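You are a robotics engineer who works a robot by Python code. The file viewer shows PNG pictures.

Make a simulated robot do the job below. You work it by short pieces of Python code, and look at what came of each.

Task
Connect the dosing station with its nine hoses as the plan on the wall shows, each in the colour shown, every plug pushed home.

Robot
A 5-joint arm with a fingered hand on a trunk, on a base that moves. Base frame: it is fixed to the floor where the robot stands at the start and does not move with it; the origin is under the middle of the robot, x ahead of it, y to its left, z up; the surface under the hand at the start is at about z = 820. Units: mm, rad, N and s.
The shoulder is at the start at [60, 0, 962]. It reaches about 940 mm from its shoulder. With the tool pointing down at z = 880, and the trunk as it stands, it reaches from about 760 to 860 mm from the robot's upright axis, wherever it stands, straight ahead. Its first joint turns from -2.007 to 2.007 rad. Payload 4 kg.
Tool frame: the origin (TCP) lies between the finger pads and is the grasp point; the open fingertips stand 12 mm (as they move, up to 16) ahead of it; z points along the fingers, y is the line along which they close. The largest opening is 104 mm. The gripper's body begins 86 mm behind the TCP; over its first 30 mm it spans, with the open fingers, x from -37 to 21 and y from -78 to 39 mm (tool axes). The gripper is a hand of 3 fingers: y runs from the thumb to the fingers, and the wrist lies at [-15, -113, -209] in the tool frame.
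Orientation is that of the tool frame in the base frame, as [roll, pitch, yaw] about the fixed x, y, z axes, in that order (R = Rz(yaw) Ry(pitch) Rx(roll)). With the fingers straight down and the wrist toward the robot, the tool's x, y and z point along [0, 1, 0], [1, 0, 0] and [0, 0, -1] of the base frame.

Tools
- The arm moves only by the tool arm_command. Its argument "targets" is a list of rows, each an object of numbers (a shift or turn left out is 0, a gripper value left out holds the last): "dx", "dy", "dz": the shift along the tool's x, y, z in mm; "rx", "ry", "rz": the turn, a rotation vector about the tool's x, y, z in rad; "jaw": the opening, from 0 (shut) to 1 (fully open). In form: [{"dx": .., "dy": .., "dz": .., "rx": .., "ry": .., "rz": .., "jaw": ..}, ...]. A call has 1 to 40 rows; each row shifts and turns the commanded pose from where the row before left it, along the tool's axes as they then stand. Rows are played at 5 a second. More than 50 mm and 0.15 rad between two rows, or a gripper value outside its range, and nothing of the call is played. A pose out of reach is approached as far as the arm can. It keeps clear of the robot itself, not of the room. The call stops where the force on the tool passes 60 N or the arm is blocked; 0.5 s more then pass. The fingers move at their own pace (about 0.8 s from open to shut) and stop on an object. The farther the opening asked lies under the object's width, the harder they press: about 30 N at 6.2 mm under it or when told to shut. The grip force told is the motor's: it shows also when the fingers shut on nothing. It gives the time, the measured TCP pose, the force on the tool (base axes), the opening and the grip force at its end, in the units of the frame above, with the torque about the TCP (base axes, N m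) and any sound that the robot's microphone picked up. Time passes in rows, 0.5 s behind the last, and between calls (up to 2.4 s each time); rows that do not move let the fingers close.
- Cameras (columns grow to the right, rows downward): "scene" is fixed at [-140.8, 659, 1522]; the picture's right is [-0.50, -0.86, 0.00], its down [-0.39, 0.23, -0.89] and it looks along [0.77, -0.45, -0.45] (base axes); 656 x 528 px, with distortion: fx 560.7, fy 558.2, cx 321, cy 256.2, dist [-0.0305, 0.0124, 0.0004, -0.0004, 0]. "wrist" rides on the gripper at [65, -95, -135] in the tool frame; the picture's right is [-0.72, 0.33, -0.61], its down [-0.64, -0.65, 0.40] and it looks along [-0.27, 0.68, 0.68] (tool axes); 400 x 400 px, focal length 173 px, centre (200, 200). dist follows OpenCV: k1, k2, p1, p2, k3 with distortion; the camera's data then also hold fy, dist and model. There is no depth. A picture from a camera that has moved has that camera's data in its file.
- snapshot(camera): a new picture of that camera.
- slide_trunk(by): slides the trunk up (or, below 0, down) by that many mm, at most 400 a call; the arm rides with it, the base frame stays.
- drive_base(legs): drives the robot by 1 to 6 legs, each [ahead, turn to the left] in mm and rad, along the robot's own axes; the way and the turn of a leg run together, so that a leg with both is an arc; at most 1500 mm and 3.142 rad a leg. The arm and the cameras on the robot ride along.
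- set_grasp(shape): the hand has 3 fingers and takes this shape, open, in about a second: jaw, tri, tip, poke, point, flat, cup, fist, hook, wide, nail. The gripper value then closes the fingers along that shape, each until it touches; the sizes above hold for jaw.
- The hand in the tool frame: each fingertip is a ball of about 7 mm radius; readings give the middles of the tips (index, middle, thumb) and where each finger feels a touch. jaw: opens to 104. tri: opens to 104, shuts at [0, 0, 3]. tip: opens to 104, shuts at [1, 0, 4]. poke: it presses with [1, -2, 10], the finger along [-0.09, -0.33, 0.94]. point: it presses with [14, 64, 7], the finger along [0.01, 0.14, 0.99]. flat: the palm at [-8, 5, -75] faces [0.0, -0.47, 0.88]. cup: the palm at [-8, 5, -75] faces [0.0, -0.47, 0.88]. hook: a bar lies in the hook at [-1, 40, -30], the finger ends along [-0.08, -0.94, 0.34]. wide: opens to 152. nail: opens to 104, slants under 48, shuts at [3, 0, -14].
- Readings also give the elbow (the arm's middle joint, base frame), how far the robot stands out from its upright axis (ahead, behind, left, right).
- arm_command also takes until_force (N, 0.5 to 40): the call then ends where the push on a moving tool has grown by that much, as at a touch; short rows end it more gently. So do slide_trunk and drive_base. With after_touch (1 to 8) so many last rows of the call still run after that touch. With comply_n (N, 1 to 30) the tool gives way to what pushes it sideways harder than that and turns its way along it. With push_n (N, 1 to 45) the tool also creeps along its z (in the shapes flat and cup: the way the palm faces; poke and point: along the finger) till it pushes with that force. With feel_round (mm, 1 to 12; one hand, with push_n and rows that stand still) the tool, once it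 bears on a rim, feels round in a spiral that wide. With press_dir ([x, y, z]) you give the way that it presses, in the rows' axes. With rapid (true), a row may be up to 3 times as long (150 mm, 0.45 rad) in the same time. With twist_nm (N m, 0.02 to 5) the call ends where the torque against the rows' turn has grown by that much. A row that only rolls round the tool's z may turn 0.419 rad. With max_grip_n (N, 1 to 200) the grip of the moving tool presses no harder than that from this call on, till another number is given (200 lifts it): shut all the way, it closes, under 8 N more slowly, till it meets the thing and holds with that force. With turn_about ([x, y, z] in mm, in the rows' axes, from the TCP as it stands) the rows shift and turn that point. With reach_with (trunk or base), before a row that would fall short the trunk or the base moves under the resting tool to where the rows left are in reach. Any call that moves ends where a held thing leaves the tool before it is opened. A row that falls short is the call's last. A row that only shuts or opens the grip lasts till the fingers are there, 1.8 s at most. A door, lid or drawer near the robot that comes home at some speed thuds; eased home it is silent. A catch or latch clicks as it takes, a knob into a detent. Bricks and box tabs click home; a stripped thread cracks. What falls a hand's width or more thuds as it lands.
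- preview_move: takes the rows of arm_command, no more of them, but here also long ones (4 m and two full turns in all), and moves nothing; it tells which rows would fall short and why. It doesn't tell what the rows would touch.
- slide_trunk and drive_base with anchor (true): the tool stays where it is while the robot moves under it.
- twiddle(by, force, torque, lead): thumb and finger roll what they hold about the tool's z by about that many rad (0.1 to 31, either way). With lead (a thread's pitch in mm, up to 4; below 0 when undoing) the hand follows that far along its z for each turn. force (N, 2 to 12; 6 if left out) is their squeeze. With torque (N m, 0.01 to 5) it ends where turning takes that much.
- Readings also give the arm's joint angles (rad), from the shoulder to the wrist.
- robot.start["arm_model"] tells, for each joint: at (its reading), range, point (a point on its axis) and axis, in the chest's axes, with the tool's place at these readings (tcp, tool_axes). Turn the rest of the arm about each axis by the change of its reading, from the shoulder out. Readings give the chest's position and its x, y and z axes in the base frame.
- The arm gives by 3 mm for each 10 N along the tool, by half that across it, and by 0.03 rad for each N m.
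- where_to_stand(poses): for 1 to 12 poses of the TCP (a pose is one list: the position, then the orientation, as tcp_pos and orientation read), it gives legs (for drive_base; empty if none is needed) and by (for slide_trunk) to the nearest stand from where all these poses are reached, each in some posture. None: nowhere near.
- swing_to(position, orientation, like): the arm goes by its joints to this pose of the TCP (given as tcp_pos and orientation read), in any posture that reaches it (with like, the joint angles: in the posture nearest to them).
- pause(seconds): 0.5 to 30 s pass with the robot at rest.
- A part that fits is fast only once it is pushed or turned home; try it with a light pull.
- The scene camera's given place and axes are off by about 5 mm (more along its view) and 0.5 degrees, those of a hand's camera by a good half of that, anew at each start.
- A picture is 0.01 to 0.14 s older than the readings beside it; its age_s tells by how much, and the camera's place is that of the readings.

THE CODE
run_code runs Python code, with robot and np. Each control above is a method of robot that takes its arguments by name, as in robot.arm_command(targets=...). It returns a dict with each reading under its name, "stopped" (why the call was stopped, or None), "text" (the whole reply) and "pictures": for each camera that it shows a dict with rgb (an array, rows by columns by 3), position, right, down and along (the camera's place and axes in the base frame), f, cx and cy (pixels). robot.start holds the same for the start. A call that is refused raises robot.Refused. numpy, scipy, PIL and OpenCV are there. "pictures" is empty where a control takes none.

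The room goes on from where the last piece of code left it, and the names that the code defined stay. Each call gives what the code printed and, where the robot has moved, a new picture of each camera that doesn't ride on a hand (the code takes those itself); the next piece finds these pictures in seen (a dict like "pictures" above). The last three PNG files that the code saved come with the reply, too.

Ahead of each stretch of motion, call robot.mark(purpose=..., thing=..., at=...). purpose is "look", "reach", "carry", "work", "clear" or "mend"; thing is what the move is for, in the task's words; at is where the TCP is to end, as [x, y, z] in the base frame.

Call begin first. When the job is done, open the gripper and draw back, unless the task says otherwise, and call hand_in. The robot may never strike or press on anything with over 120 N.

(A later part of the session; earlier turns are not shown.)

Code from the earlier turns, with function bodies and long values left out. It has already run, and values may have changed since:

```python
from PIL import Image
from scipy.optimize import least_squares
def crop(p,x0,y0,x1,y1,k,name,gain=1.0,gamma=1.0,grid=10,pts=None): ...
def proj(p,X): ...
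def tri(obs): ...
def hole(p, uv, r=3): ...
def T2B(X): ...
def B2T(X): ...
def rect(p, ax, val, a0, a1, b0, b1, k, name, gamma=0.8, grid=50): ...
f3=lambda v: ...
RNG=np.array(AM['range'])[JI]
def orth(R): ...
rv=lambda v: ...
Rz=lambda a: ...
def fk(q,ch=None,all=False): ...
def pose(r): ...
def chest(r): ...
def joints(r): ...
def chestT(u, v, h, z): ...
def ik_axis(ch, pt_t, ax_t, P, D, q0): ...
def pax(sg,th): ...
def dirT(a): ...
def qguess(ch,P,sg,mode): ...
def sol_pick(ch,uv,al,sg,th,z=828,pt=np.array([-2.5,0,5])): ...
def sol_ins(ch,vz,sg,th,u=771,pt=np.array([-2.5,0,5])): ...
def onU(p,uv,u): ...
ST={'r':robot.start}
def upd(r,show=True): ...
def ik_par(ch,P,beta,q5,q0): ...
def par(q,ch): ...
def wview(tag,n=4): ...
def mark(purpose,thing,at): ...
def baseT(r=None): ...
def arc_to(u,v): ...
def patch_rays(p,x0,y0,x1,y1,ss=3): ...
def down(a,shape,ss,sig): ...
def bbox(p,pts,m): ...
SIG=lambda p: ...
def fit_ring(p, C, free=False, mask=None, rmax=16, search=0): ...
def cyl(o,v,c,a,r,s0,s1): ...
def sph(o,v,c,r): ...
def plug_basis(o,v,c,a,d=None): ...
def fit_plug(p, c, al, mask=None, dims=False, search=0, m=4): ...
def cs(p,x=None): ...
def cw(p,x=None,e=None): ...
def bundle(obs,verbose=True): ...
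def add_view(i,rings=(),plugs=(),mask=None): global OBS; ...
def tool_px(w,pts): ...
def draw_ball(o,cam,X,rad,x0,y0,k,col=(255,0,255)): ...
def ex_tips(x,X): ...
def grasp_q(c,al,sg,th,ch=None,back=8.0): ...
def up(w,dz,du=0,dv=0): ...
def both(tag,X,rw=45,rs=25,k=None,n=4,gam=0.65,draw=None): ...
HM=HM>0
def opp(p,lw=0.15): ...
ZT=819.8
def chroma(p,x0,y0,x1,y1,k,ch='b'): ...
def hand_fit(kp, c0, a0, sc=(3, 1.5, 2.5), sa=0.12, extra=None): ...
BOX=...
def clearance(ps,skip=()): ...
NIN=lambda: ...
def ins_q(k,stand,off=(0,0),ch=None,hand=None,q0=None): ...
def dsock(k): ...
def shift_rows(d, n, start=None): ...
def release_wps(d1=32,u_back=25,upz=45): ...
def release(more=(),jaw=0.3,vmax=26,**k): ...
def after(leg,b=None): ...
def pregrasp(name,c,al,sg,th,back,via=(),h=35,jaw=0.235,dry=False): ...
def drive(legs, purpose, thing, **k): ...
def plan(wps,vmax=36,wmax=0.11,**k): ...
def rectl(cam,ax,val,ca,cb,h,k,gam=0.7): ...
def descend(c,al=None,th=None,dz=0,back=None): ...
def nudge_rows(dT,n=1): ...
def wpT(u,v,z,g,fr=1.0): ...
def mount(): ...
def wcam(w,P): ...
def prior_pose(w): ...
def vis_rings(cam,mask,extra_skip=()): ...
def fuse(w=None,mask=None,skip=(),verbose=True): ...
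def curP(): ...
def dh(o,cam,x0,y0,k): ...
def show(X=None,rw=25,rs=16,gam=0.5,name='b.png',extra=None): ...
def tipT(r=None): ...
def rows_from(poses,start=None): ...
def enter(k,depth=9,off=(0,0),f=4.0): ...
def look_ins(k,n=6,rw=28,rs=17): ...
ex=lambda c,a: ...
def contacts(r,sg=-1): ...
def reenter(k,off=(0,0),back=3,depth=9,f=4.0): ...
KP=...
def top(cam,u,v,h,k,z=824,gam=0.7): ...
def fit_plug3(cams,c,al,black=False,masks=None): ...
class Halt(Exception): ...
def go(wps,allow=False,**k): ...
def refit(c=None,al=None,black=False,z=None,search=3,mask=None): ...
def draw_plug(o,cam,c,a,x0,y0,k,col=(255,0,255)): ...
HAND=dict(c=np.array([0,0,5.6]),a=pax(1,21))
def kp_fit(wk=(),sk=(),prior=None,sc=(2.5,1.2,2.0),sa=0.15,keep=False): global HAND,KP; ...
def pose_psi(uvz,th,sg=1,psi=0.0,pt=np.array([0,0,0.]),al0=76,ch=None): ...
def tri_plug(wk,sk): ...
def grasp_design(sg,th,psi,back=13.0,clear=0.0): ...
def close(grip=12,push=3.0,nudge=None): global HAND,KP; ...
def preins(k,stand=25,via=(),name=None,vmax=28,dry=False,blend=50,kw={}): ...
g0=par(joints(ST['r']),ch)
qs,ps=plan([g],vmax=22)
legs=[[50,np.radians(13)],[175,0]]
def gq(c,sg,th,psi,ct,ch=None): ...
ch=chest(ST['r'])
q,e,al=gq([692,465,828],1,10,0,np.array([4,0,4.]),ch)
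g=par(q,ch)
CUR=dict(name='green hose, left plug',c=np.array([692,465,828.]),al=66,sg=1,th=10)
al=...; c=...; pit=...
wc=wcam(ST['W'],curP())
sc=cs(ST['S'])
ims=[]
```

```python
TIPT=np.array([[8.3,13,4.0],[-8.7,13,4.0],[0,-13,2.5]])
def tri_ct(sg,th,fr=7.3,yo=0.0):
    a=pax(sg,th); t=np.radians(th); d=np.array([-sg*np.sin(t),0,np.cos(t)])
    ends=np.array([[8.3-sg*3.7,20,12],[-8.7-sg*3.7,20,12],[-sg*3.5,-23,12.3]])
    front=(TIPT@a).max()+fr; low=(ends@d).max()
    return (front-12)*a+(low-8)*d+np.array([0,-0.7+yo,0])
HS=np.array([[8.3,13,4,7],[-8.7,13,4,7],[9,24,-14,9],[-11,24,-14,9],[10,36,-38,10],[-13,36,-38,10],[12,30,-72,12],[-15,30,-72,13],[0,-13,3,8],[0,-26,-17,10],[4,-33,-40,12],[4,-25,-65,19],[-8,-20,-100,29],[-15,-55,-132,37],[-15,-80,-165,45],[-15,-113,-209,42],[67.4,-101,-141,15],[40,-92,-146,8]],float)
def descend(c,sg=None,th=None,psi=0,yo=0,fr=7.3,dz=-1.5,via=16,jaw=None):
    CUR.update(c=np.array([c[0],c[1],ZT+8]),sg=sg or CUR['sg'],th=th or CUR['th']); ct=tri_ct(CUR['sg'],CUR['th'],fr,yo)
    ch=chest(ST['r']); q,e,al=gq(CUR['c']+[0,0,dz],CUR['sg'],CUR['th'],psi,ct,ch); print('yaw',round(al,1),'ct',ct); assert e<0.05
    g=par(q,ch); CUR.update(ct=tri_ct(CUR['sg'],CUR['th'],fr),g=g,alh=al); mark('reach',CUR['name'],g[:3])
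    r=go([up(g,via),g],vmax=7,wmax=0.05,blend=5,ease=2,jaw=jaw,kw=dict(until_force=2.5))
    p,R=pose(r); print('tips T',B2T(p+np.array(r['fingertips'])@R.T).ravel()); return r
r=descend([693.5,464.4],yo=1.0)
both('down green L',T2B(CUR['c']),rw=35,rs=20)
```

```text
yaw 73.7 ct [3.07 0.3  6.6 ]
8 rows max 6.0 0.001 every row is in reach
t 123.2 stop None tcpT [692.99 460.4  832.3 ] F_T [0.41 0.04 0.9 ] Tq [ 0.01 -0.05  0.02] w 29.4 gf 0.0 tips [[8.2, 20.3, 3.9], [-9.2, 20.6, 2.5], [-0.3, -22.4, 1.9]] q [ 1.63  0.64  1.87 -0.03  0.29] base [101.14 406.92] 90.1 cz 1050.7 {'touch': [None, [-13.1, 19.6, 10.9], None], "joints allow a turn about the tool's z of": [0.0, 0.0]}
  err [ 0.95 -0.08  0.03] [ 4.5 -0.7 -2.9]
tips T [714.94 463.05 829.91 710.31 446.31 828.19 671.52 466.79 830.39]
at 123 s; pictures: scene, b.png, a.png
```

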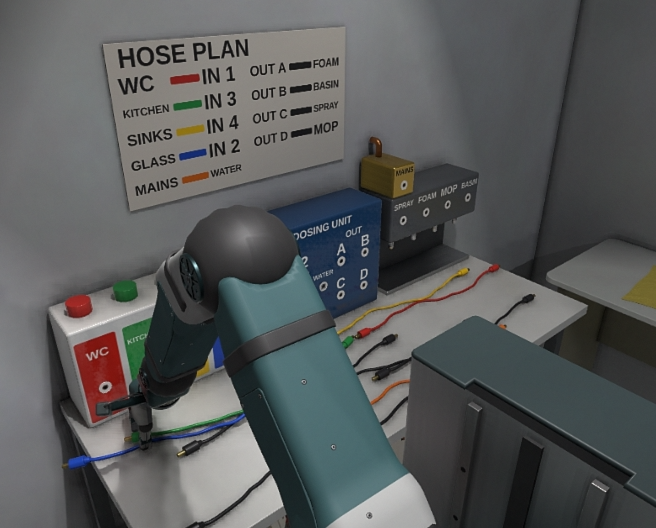

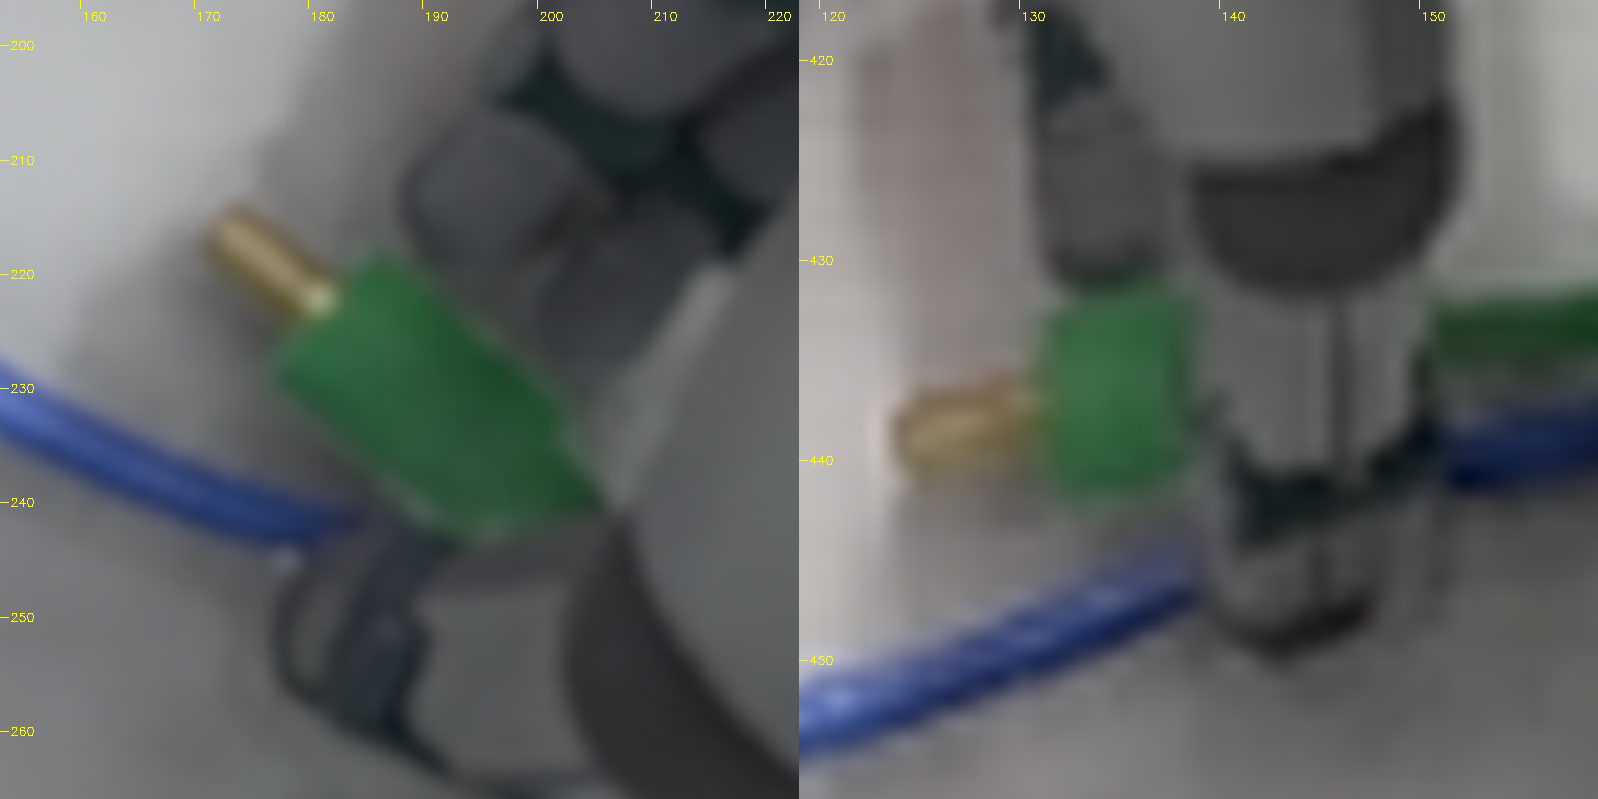

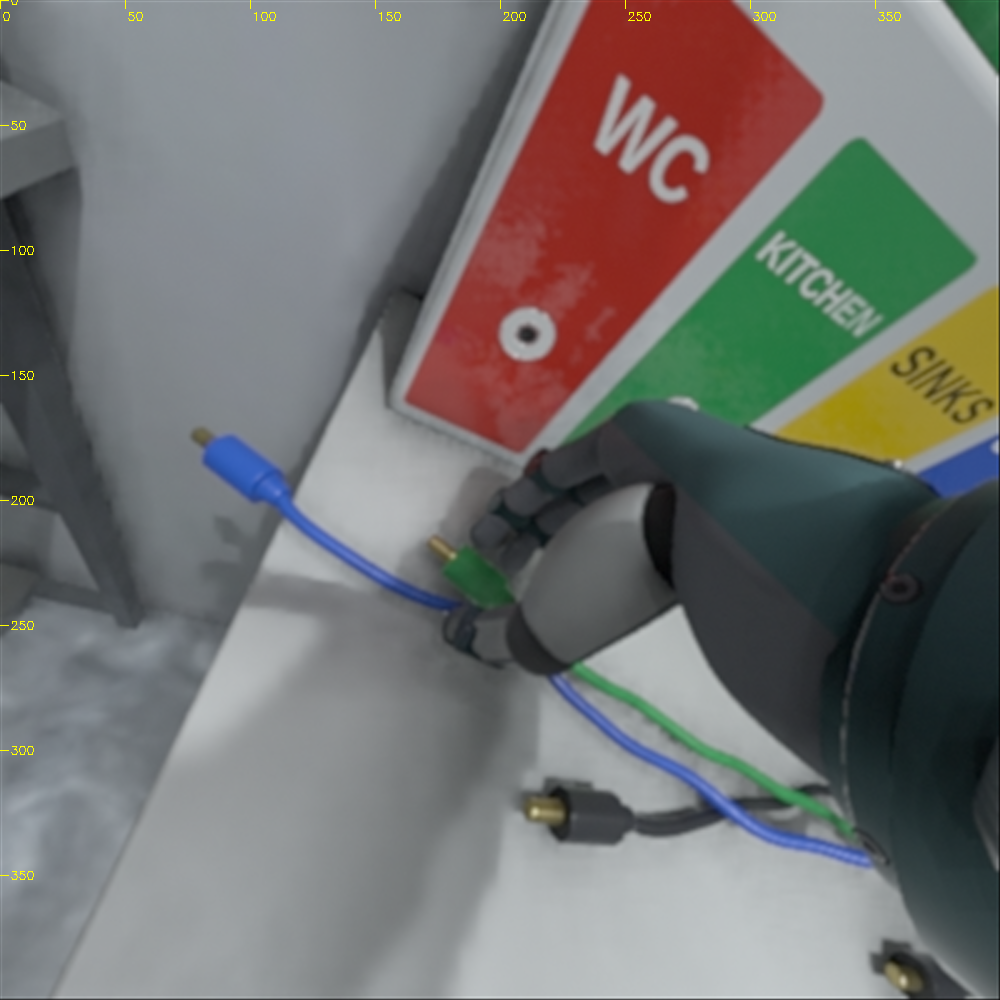

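```python
def close(grip=22,push=3.5,nudge=None):
    global HAND,KP
    p,R=pose(ST['r']); rows=(nudge_rows(nudge) if nudge is not None else [])+[{},{},dict(jaw=0.0),{}]
    kw=dict(push_n=push,press_dir=[float(x) for x in R.T@np.array([0,0,-1.])]) if push else {}
    r=upd(robot.arm_command(targets=rows,max_grip_n=grip,**kw))
    p,R=pose(r); print('tips T',B2T(p+np.array(r['fingertips'])@R.T).ravel())
    HAND=dict(c=CUR['ct'].copy(),a=pax(CUR['sg'],CUR['th'])); KP=[]; return r
r=close(22,3.5)
both('closed green L',T2B(CUR['c']),n=6); fuse(); show()
```

```text
t 125.1 stop None tcpT [691.85 459.57 833.3 ] F_T [-1.44 -0.18  1.3 ] Tq [ 0.03  0.02 -0.02] w 11.6 gf 15.3 tips [[9.2, 12.2, 3.5], [-9.3, 9.4, 2.0], [-1.2, -12.3, 2.1]] q [ 1.63  0.64  1.88 -0.04  0.29] base [101.14 406.92] 90.1 cz 1050.6 {'mean force': [0.37, 0.03, 3.21], 'touch': [[9.4, 8.4, 3.7], [-6.5, 8.8, 1.5], [-0.1, -8.3, 2.2]], "joints allow a turn about the tool's z of": [0.0, 0.0]}
tips T [706.29 465.41 831.49 698.4  448.47 829.71 679.82 462.25 831.  ]
fuse ['WC'] shift [-0.36 -0.45 -0.51] res [0.  0.1] vs reading [-0.31  0.05 -0.34]
at 125 s; pictures: scene, a.png, b.png
```

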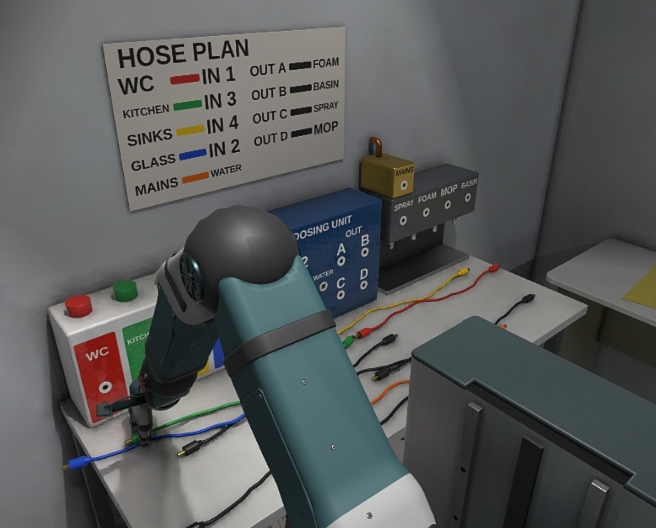

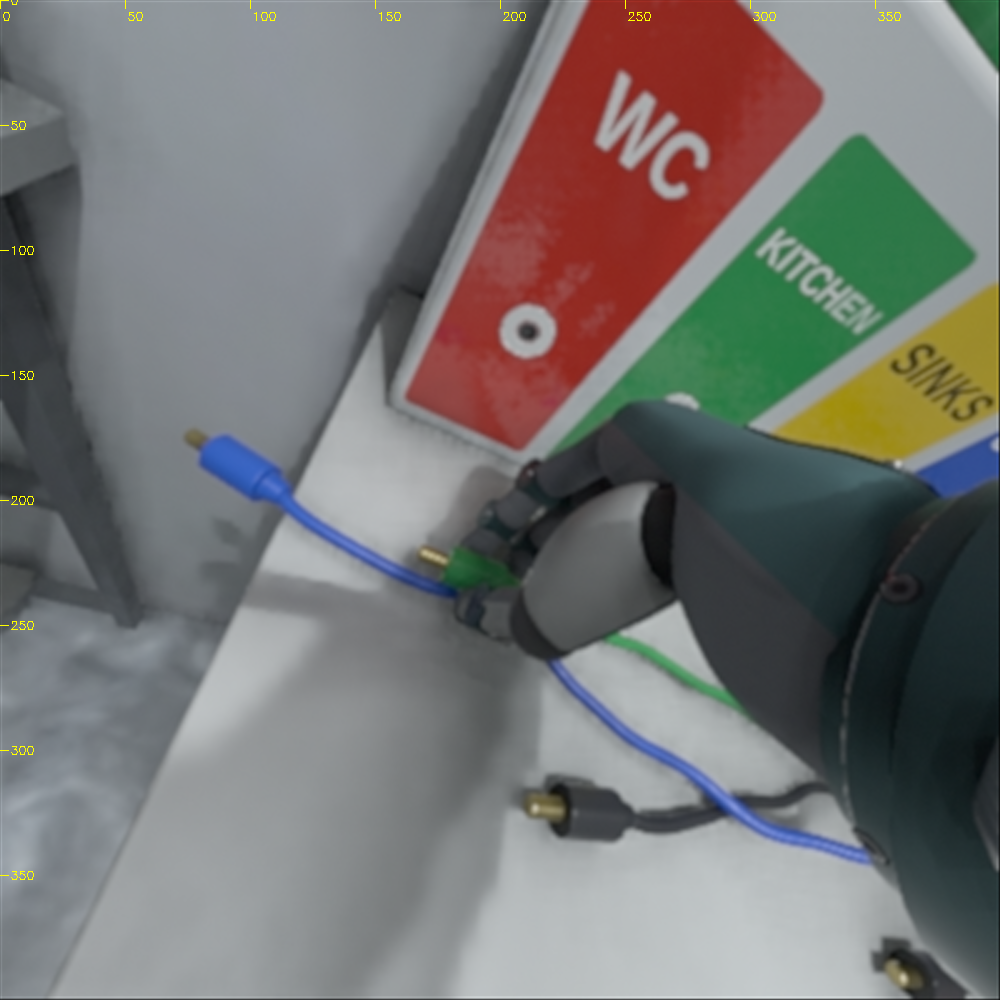

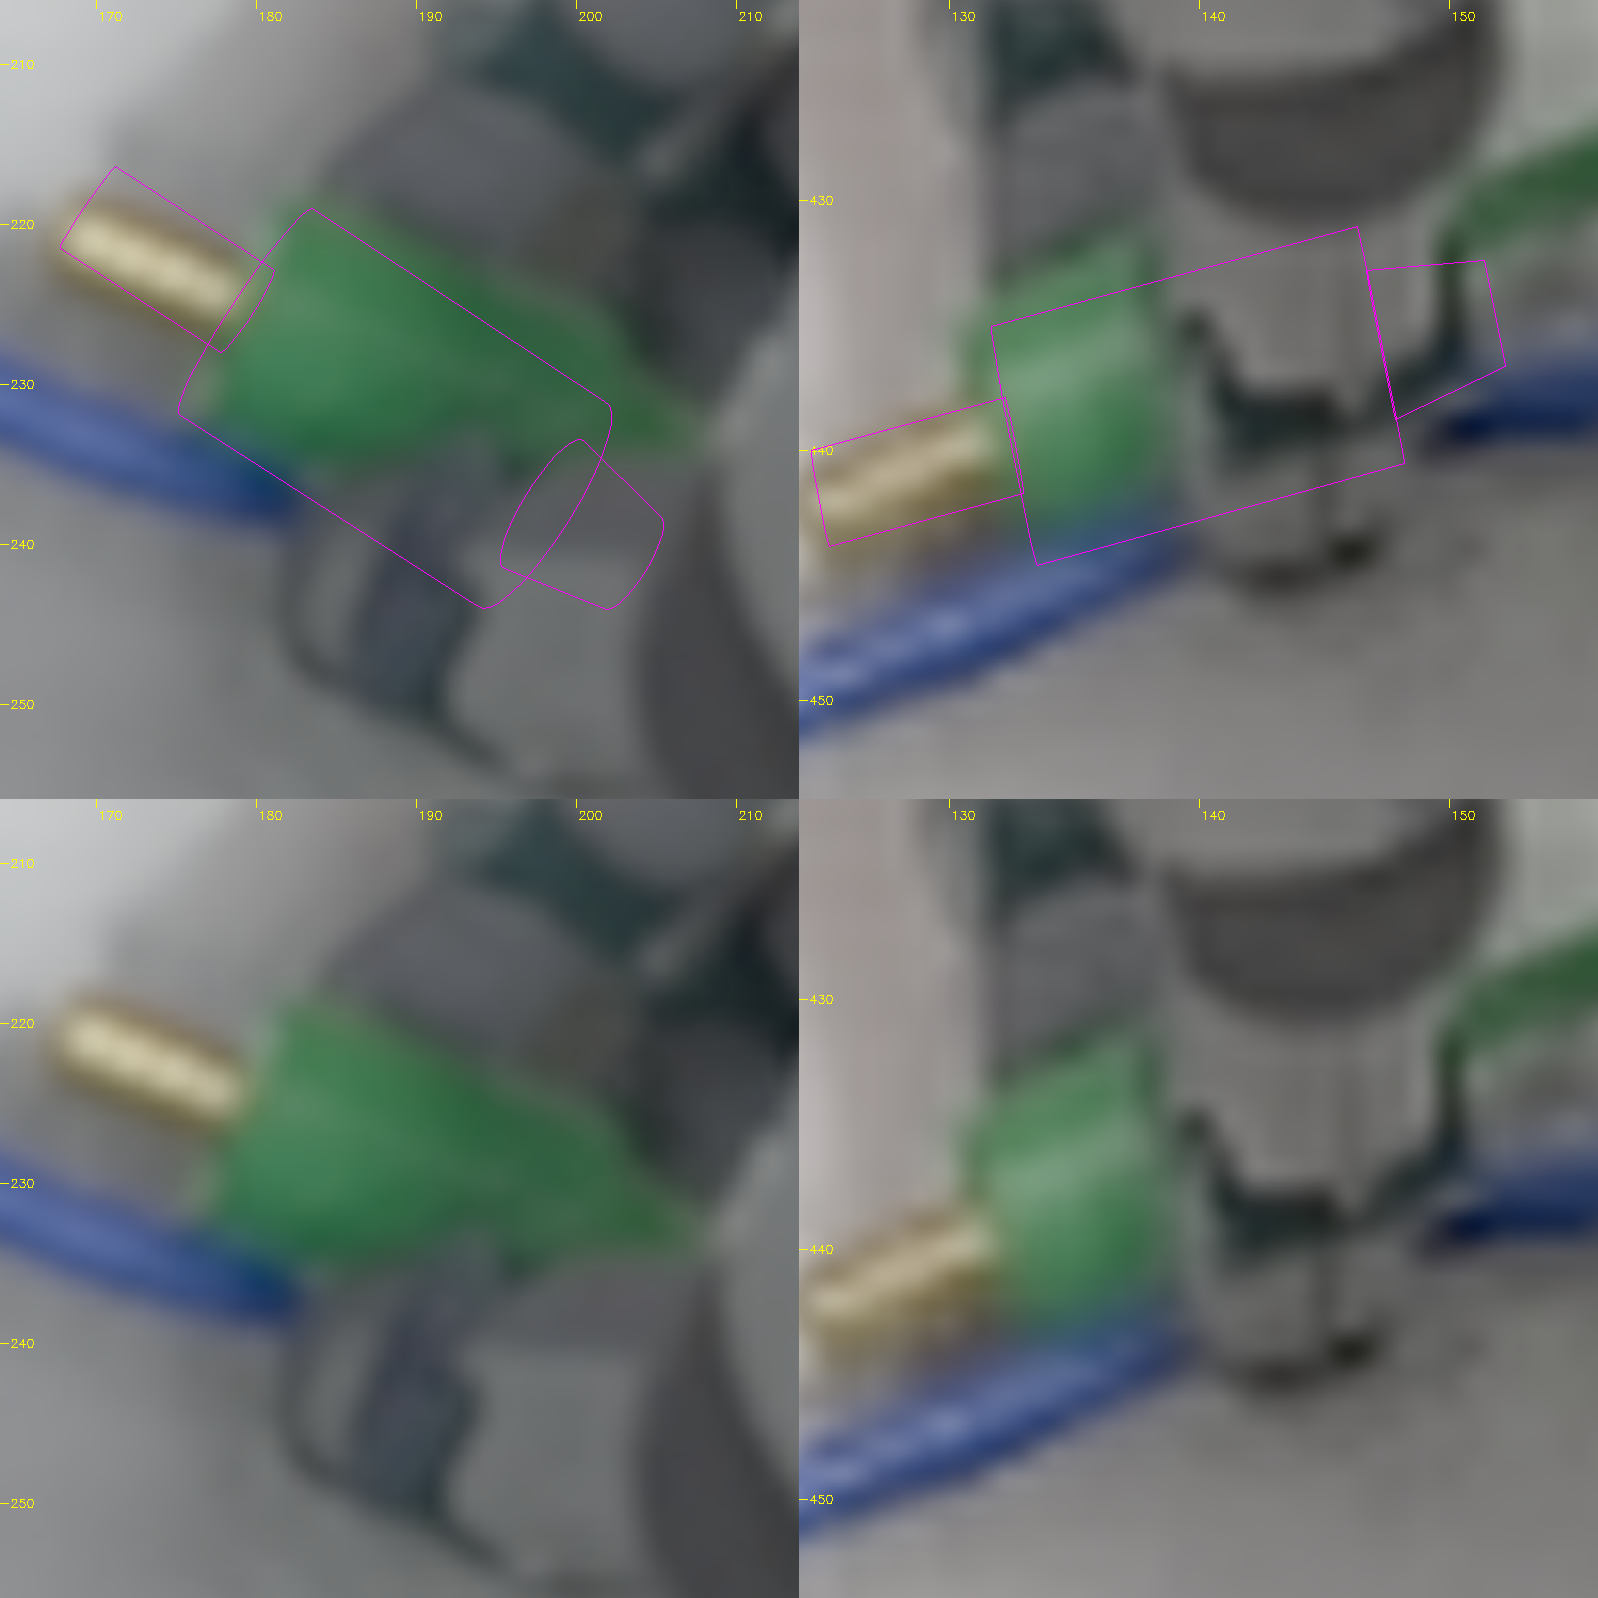

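```python
def kp_fit(wk=(),sk=(),prior=None,sc=(2.5,1.5,2.0),sa=0.15,keep=False):
    global HAND,KP
    P=curP(); w=wcam(ST['W'],P); s=cs(ST['S'])
    KP=(KP if keep else [])+[(w,P,a,uv,sg) for a,uv,sg in wk]+[(s,P,a,uv,sg) for a,uv,sg in sk]
    H=prior or HAND; T=np.array(ST['r']['fingertips']); Tf=T[[0 if H['a'][0]>0 else 1,2]]
    def ex(c,a):
        d=Tf-c; d=d-np.outer(d@a,a); n_=np.linalg.norm(d,axis=1); return [(n_[0]-n_[1]-0.6)/1.5]
    HAND=hand_fit(KP,H['c'],H['a'],sc=sc,sa=sa,extra=ex)
    c,a=HAND['c'],HAND['a']; e1=np.array([0,1.,0]); e1-=a*(e1@a); e1/=np.linalg.norm(e1); e2=np.cross(a,e1)*np.sign(a[0])
    print('tips in plug axes (s,y,out):',[[round(float((t-c)@e),1) for e in(a,e1,e2)] for t in T]); return HAND
kp_fit(wk=[(24.3,(167.8,220.3),0.4),(12,(179.3,224.8),0.5),(-12,(200.3,233.5),1.0)],sk=[(24.3,(124.3,442.3),0.3),(12,(132.3,439.2),0.5)])
print(tipT()); show()
```

```text
c [ 4.8  -0.33  3.42] a [ 0.96 -0.16  0.22] theta 12.4 yaw -9.4 tip [29.84 -4.56  9.02] res [ 1.  -0.3 -0.5  0.2 -1.   0.2  0.6  0.5 -1.   0.3 -0.2] sd [0.28 0.57 1.03 0.05 0.06]
tips in plug axes (s,y,out): [[2.2, 13.1, -0.9], [-15.5, 7.3, 1.7], [-4.1, -12.8, 0.0]]
(array([695.94, 490.59, 829.33]), array([82.92, -2.45]))
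at 125 s; pictures: b.png
```

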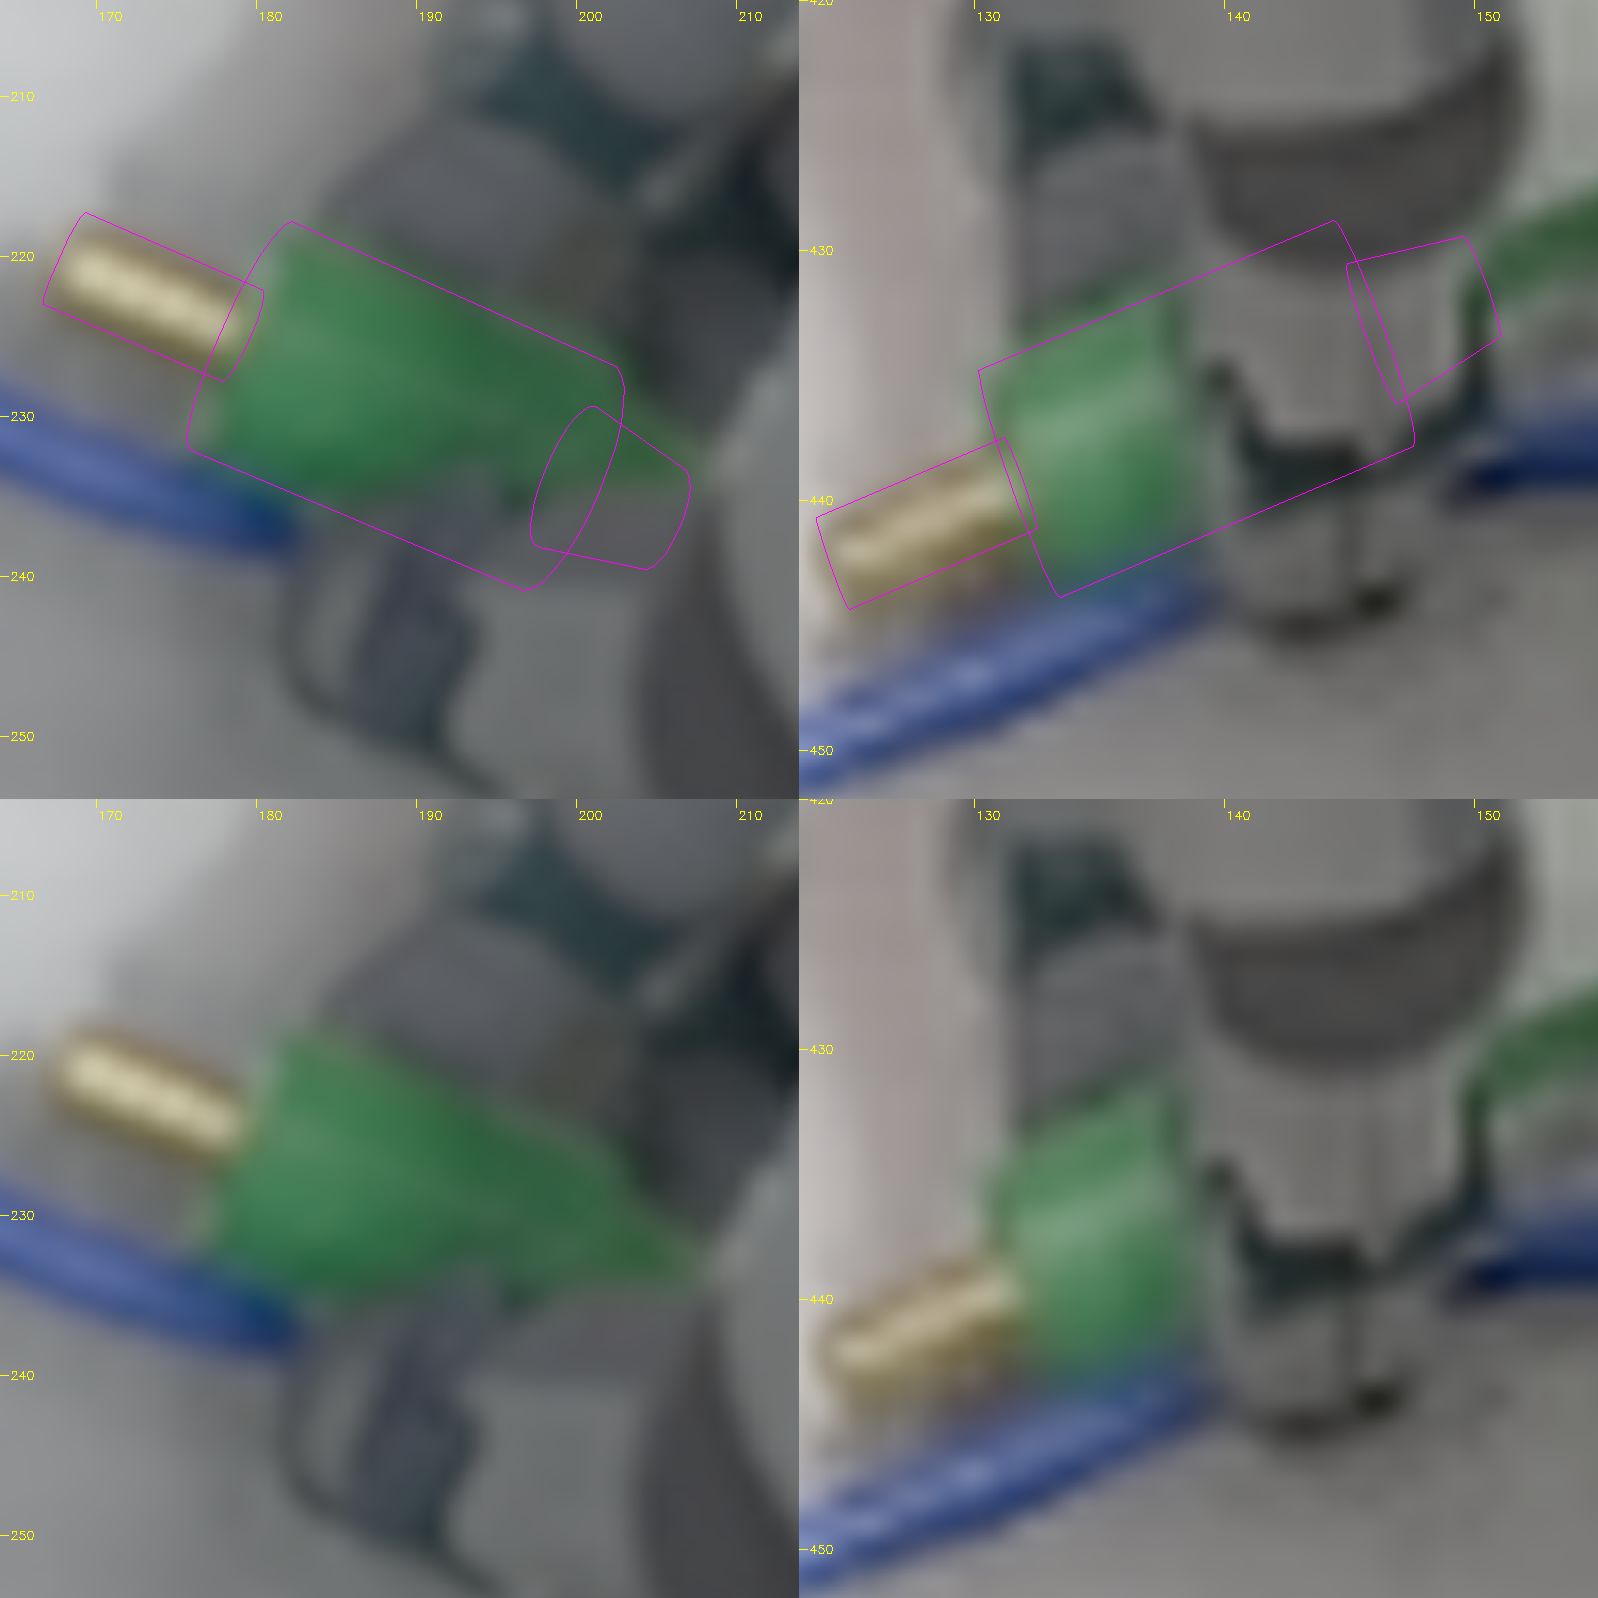

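```python
for i,v in enumerate((482,402,322,242)): BOX['cap%d'%i]=([800,v-18,1016],[850,v+18,1042])
ch=chest(ST['r']); g0=par(joints(ST['r']),ch)
q=ins_q('KITCHEN',-14); print(q,clearance([fk(q,ch)])); p,R=fk(q,ch); print(B2T(p+R@HS[16,:3]))
gI=par(ins_q('KITCHEN',20),ch)
mark('carry','green hose, left plug to KITCHEN',gI[:3])
r=go([up(g0,30)],vmax=9,ease=2)
p,R=pose(r); both('lift',p+R@HAND['c'],n=6); fuse(); show()
```

```text
[1.73 0.86 1.14 1.07 1.68] {'can': (3.1, 0), 'cap1': (18.8, 16)}
[ 803.1   381.37 1075.7 ]
6 rows max 7.1 0.0 every row is in reach
t 126.6 stop None tcpT [693.17 460.88 864.2 ] F_T [0.75 0.9  0.1 ] Tq [ 0.05 -0.01 -0.01] w 9.9 gf 15.3 tips [[9.2, 12.2, 3.5], [-7.2, 9.5, 2.4], [-1.2, -12.3, 2.1]] q [1.63 0.57 1.88 0.02 0.29] base [101.14 406.92] 90.1 cz 1050.6 {'touch': [[7.5, 7.9, 3.4], [-6.2, 6.7, 2.4], [1.0, -6.8, 1.2]], "joints allow a turn about the tool's z of": [0.0, 0.0]}
  err [1.13 0.5  0.43] [2.2 0.2 1.2]
fuse ['WC'] shift [-0.52 -0.62 -0.54] res [0.  0.2] vs reading [-0.76 -0.44 -0.93]
at 127 s; pictures: scene, a.png, b.png
```

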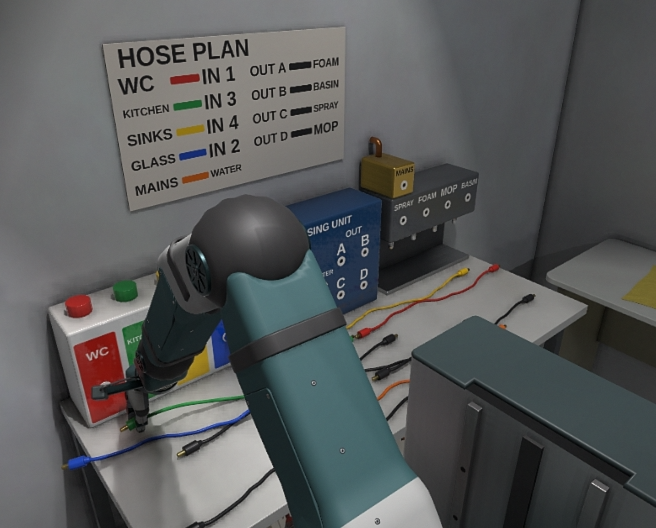

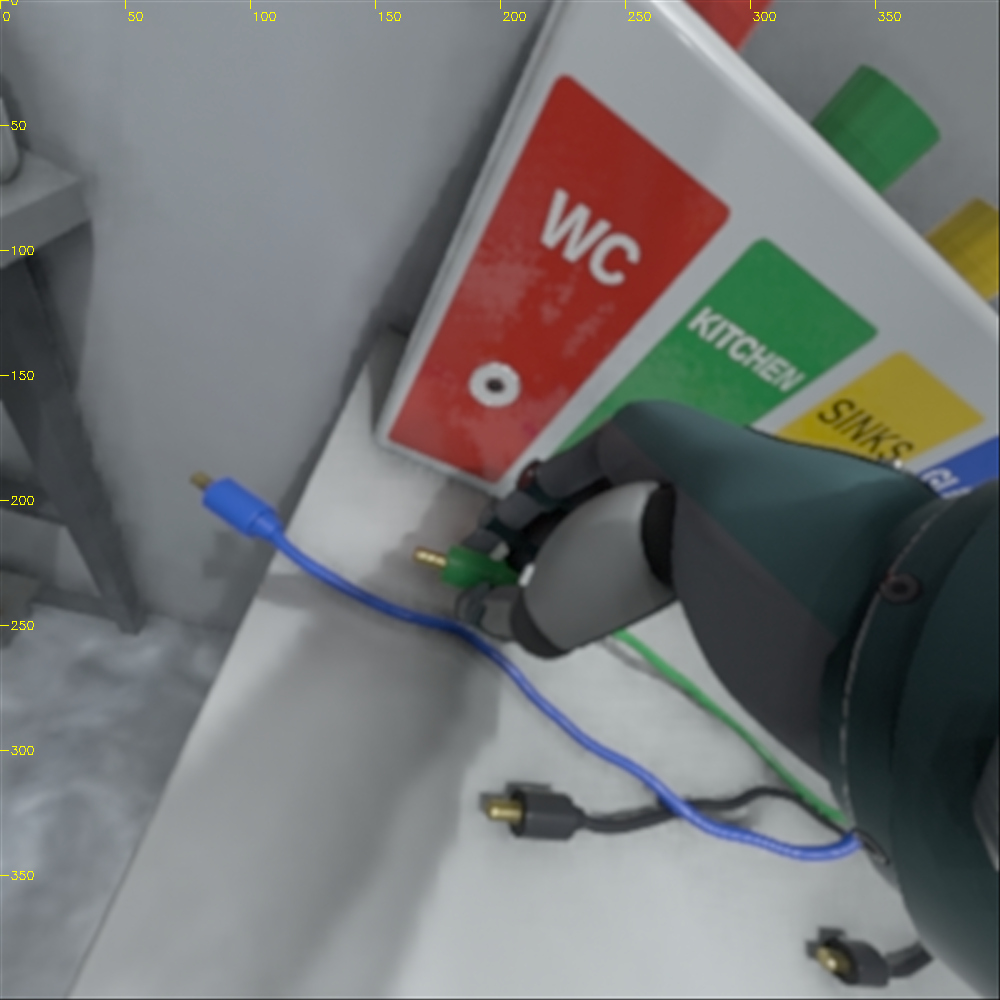

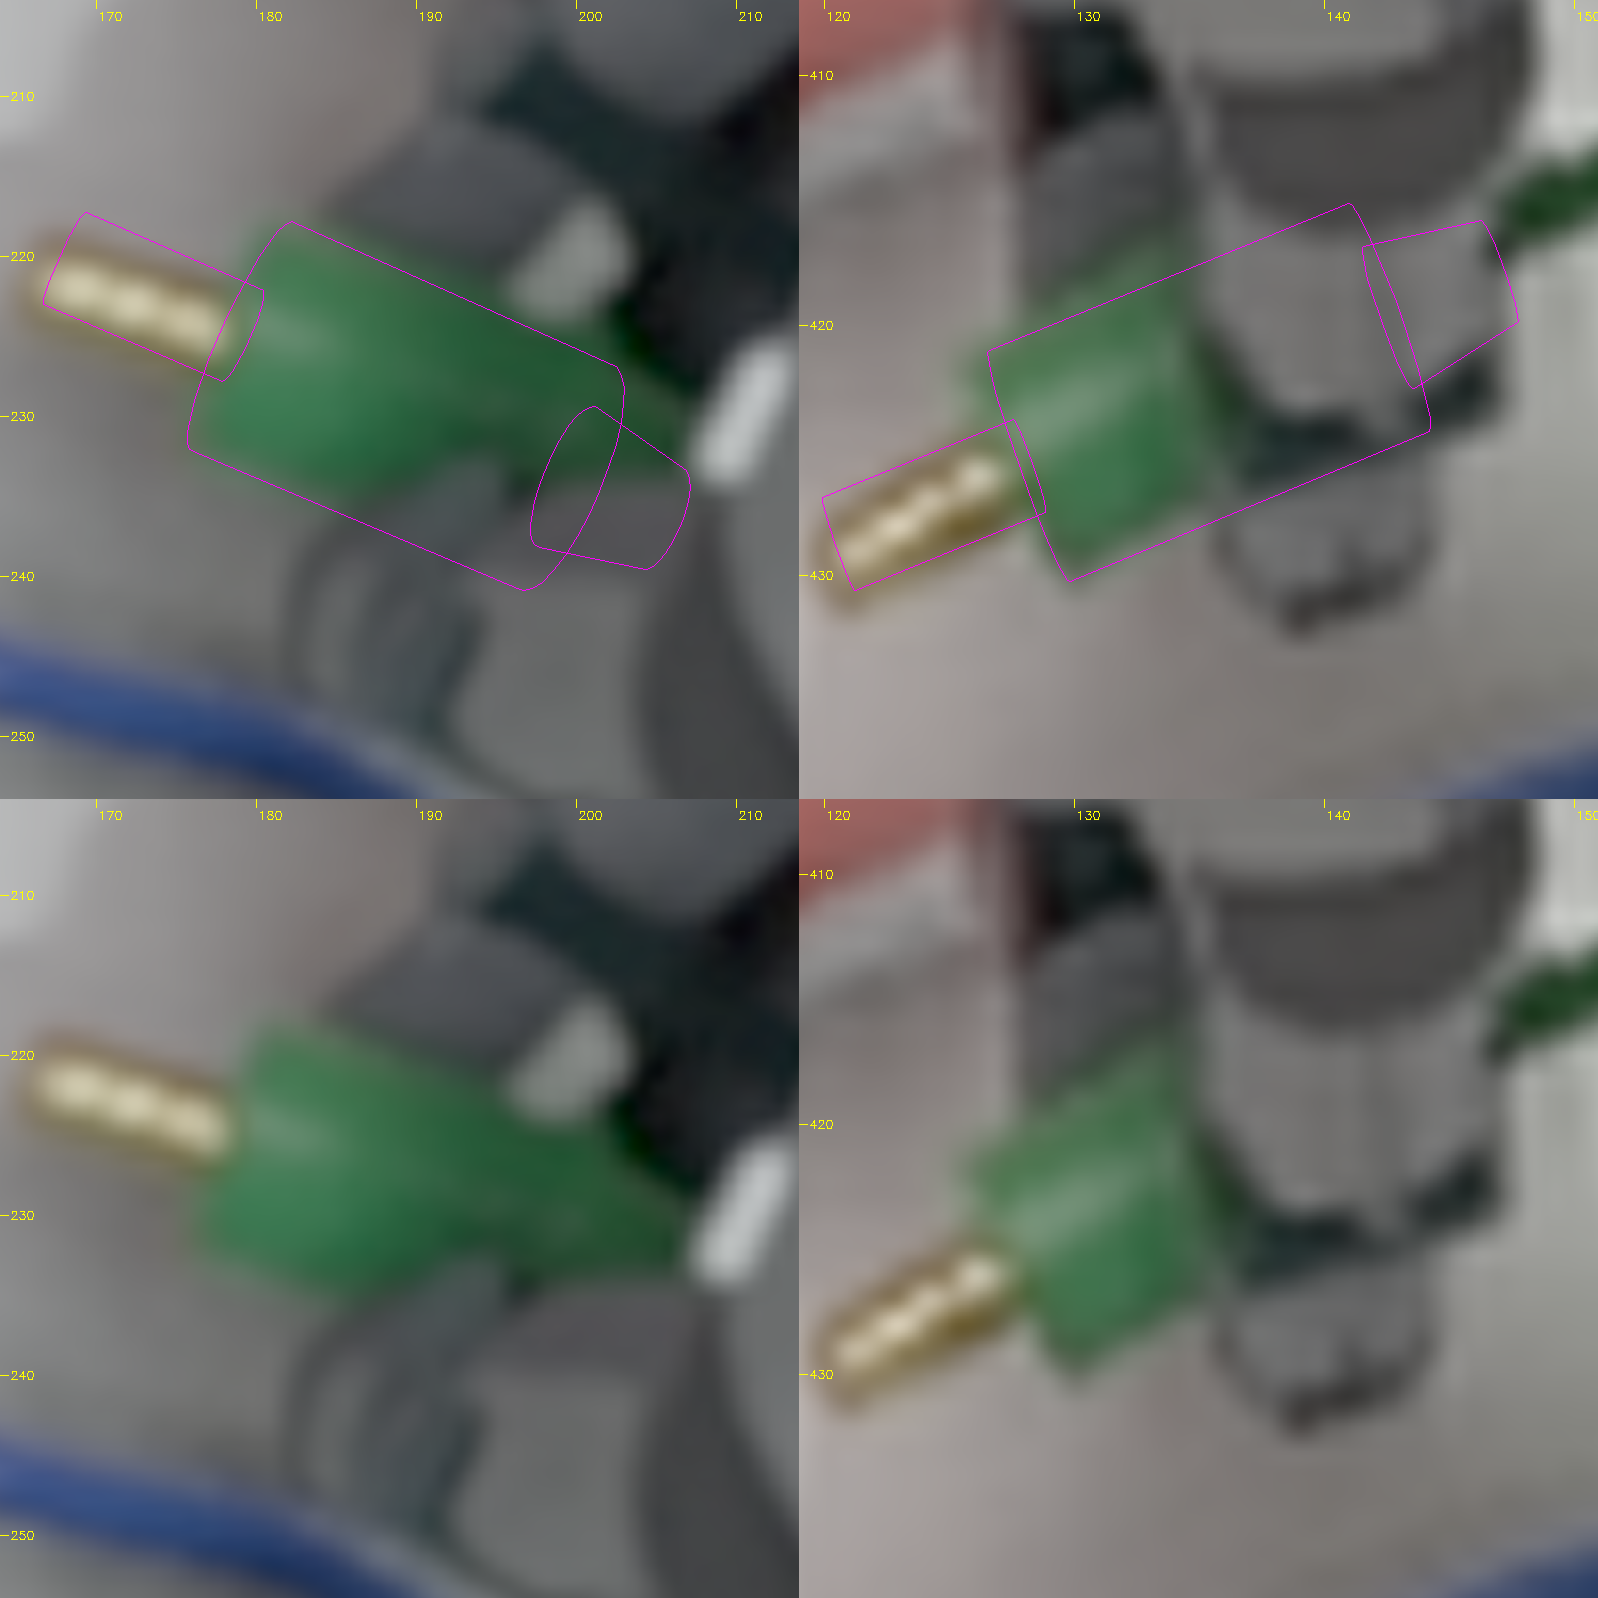

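```python
kp_fit(wk=[(24.3,(166.3,221.3),0.4),(12,(178.3,224.8),0.5),(-12,(200,231.5),1.0)],sk=[(24.3,(120.0,429.5),0.3),(12,(127.7,425.4),0.5)])
via=[lambda g:wpT(700,425,893,g,0.7)]
_=preins('KITCHEN',14,via=via,blend=25,dry=True)
r=preins('KITCHEN',14,via=via,blend=25)
```

```text
c [ 6.62 -0.88  1.52] a [ 0.93 -0.25  0.26] theta 15.1 yaw -14.5 tip [30.86 -7.39  8.28] res [ 0.7 -0.2 -0.5  0.1 -0.6  0.   0.6  0.  -0.6  0.7 -0.2] sd [0.29 0.57 1.04 0.04 0.06]
tips in plug axes (s,y,out): [[-0.4, 13.4, 1.2], [-15.3, 6.8, 4.6], [-4.3, -12.9, 2.7]]
[1.73 0.77 1.31 1.01 1.78] [722.89 403.24 895.95]
18 clear {'can': (29.0, 4), 'cap1': (25.9, 16)} home {'can': (4.5, 10), 'cap1': (16.7, 16)}
[1.73 0.77 1.31 1.01 1.78] [722.89 403.24 895.95]
18 clear {'can': (29.0, 4), 'cap1': (25.9, 16)} home {'can': (4.5, 10), 'cap1': (16.7, 16)}
18 rows max 6.8 0.113 every row is in reach
t 130.7 stop None tcpT [723.31 404.61 894.7 ] F_T [ 1.23  0.11 -0.4 ] Tq [ 0.02 -0.01  0.04] w 9.9 gf 15.3 tips [[9.2, 12.2, 3.5], [-7.2, 9.5, 2.4], [-0.6, -10.3, 1.5]] q [1.73 0.77 1.31 1.   1.79] base [101.14 406.92] 90.1 cz 1050.6 {'touch': [[7.8, 8.3, 3.2], [-5.5, 6.7, 2.3], [0.0, -7.6, 0.7]], "joints allow a turn about the tool's z of": [0.0, 0.0]}
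  err [ 0.43  1.36 -1.25] [-3.3 -1.7  0.4]
(array([756.1 , 403.57, 894.46]), array([-0.31,  0.1 ])) [769.67 402.12 895.66]
fuse [] shift [0. 0. 0.] res [] vs reading [-0.28  0.09 -0.11]
tip-socket [-13.86   1.55  -1.33] [-0.31  0.07]
at 131 s; pictures: scene, a.png, b.png
```

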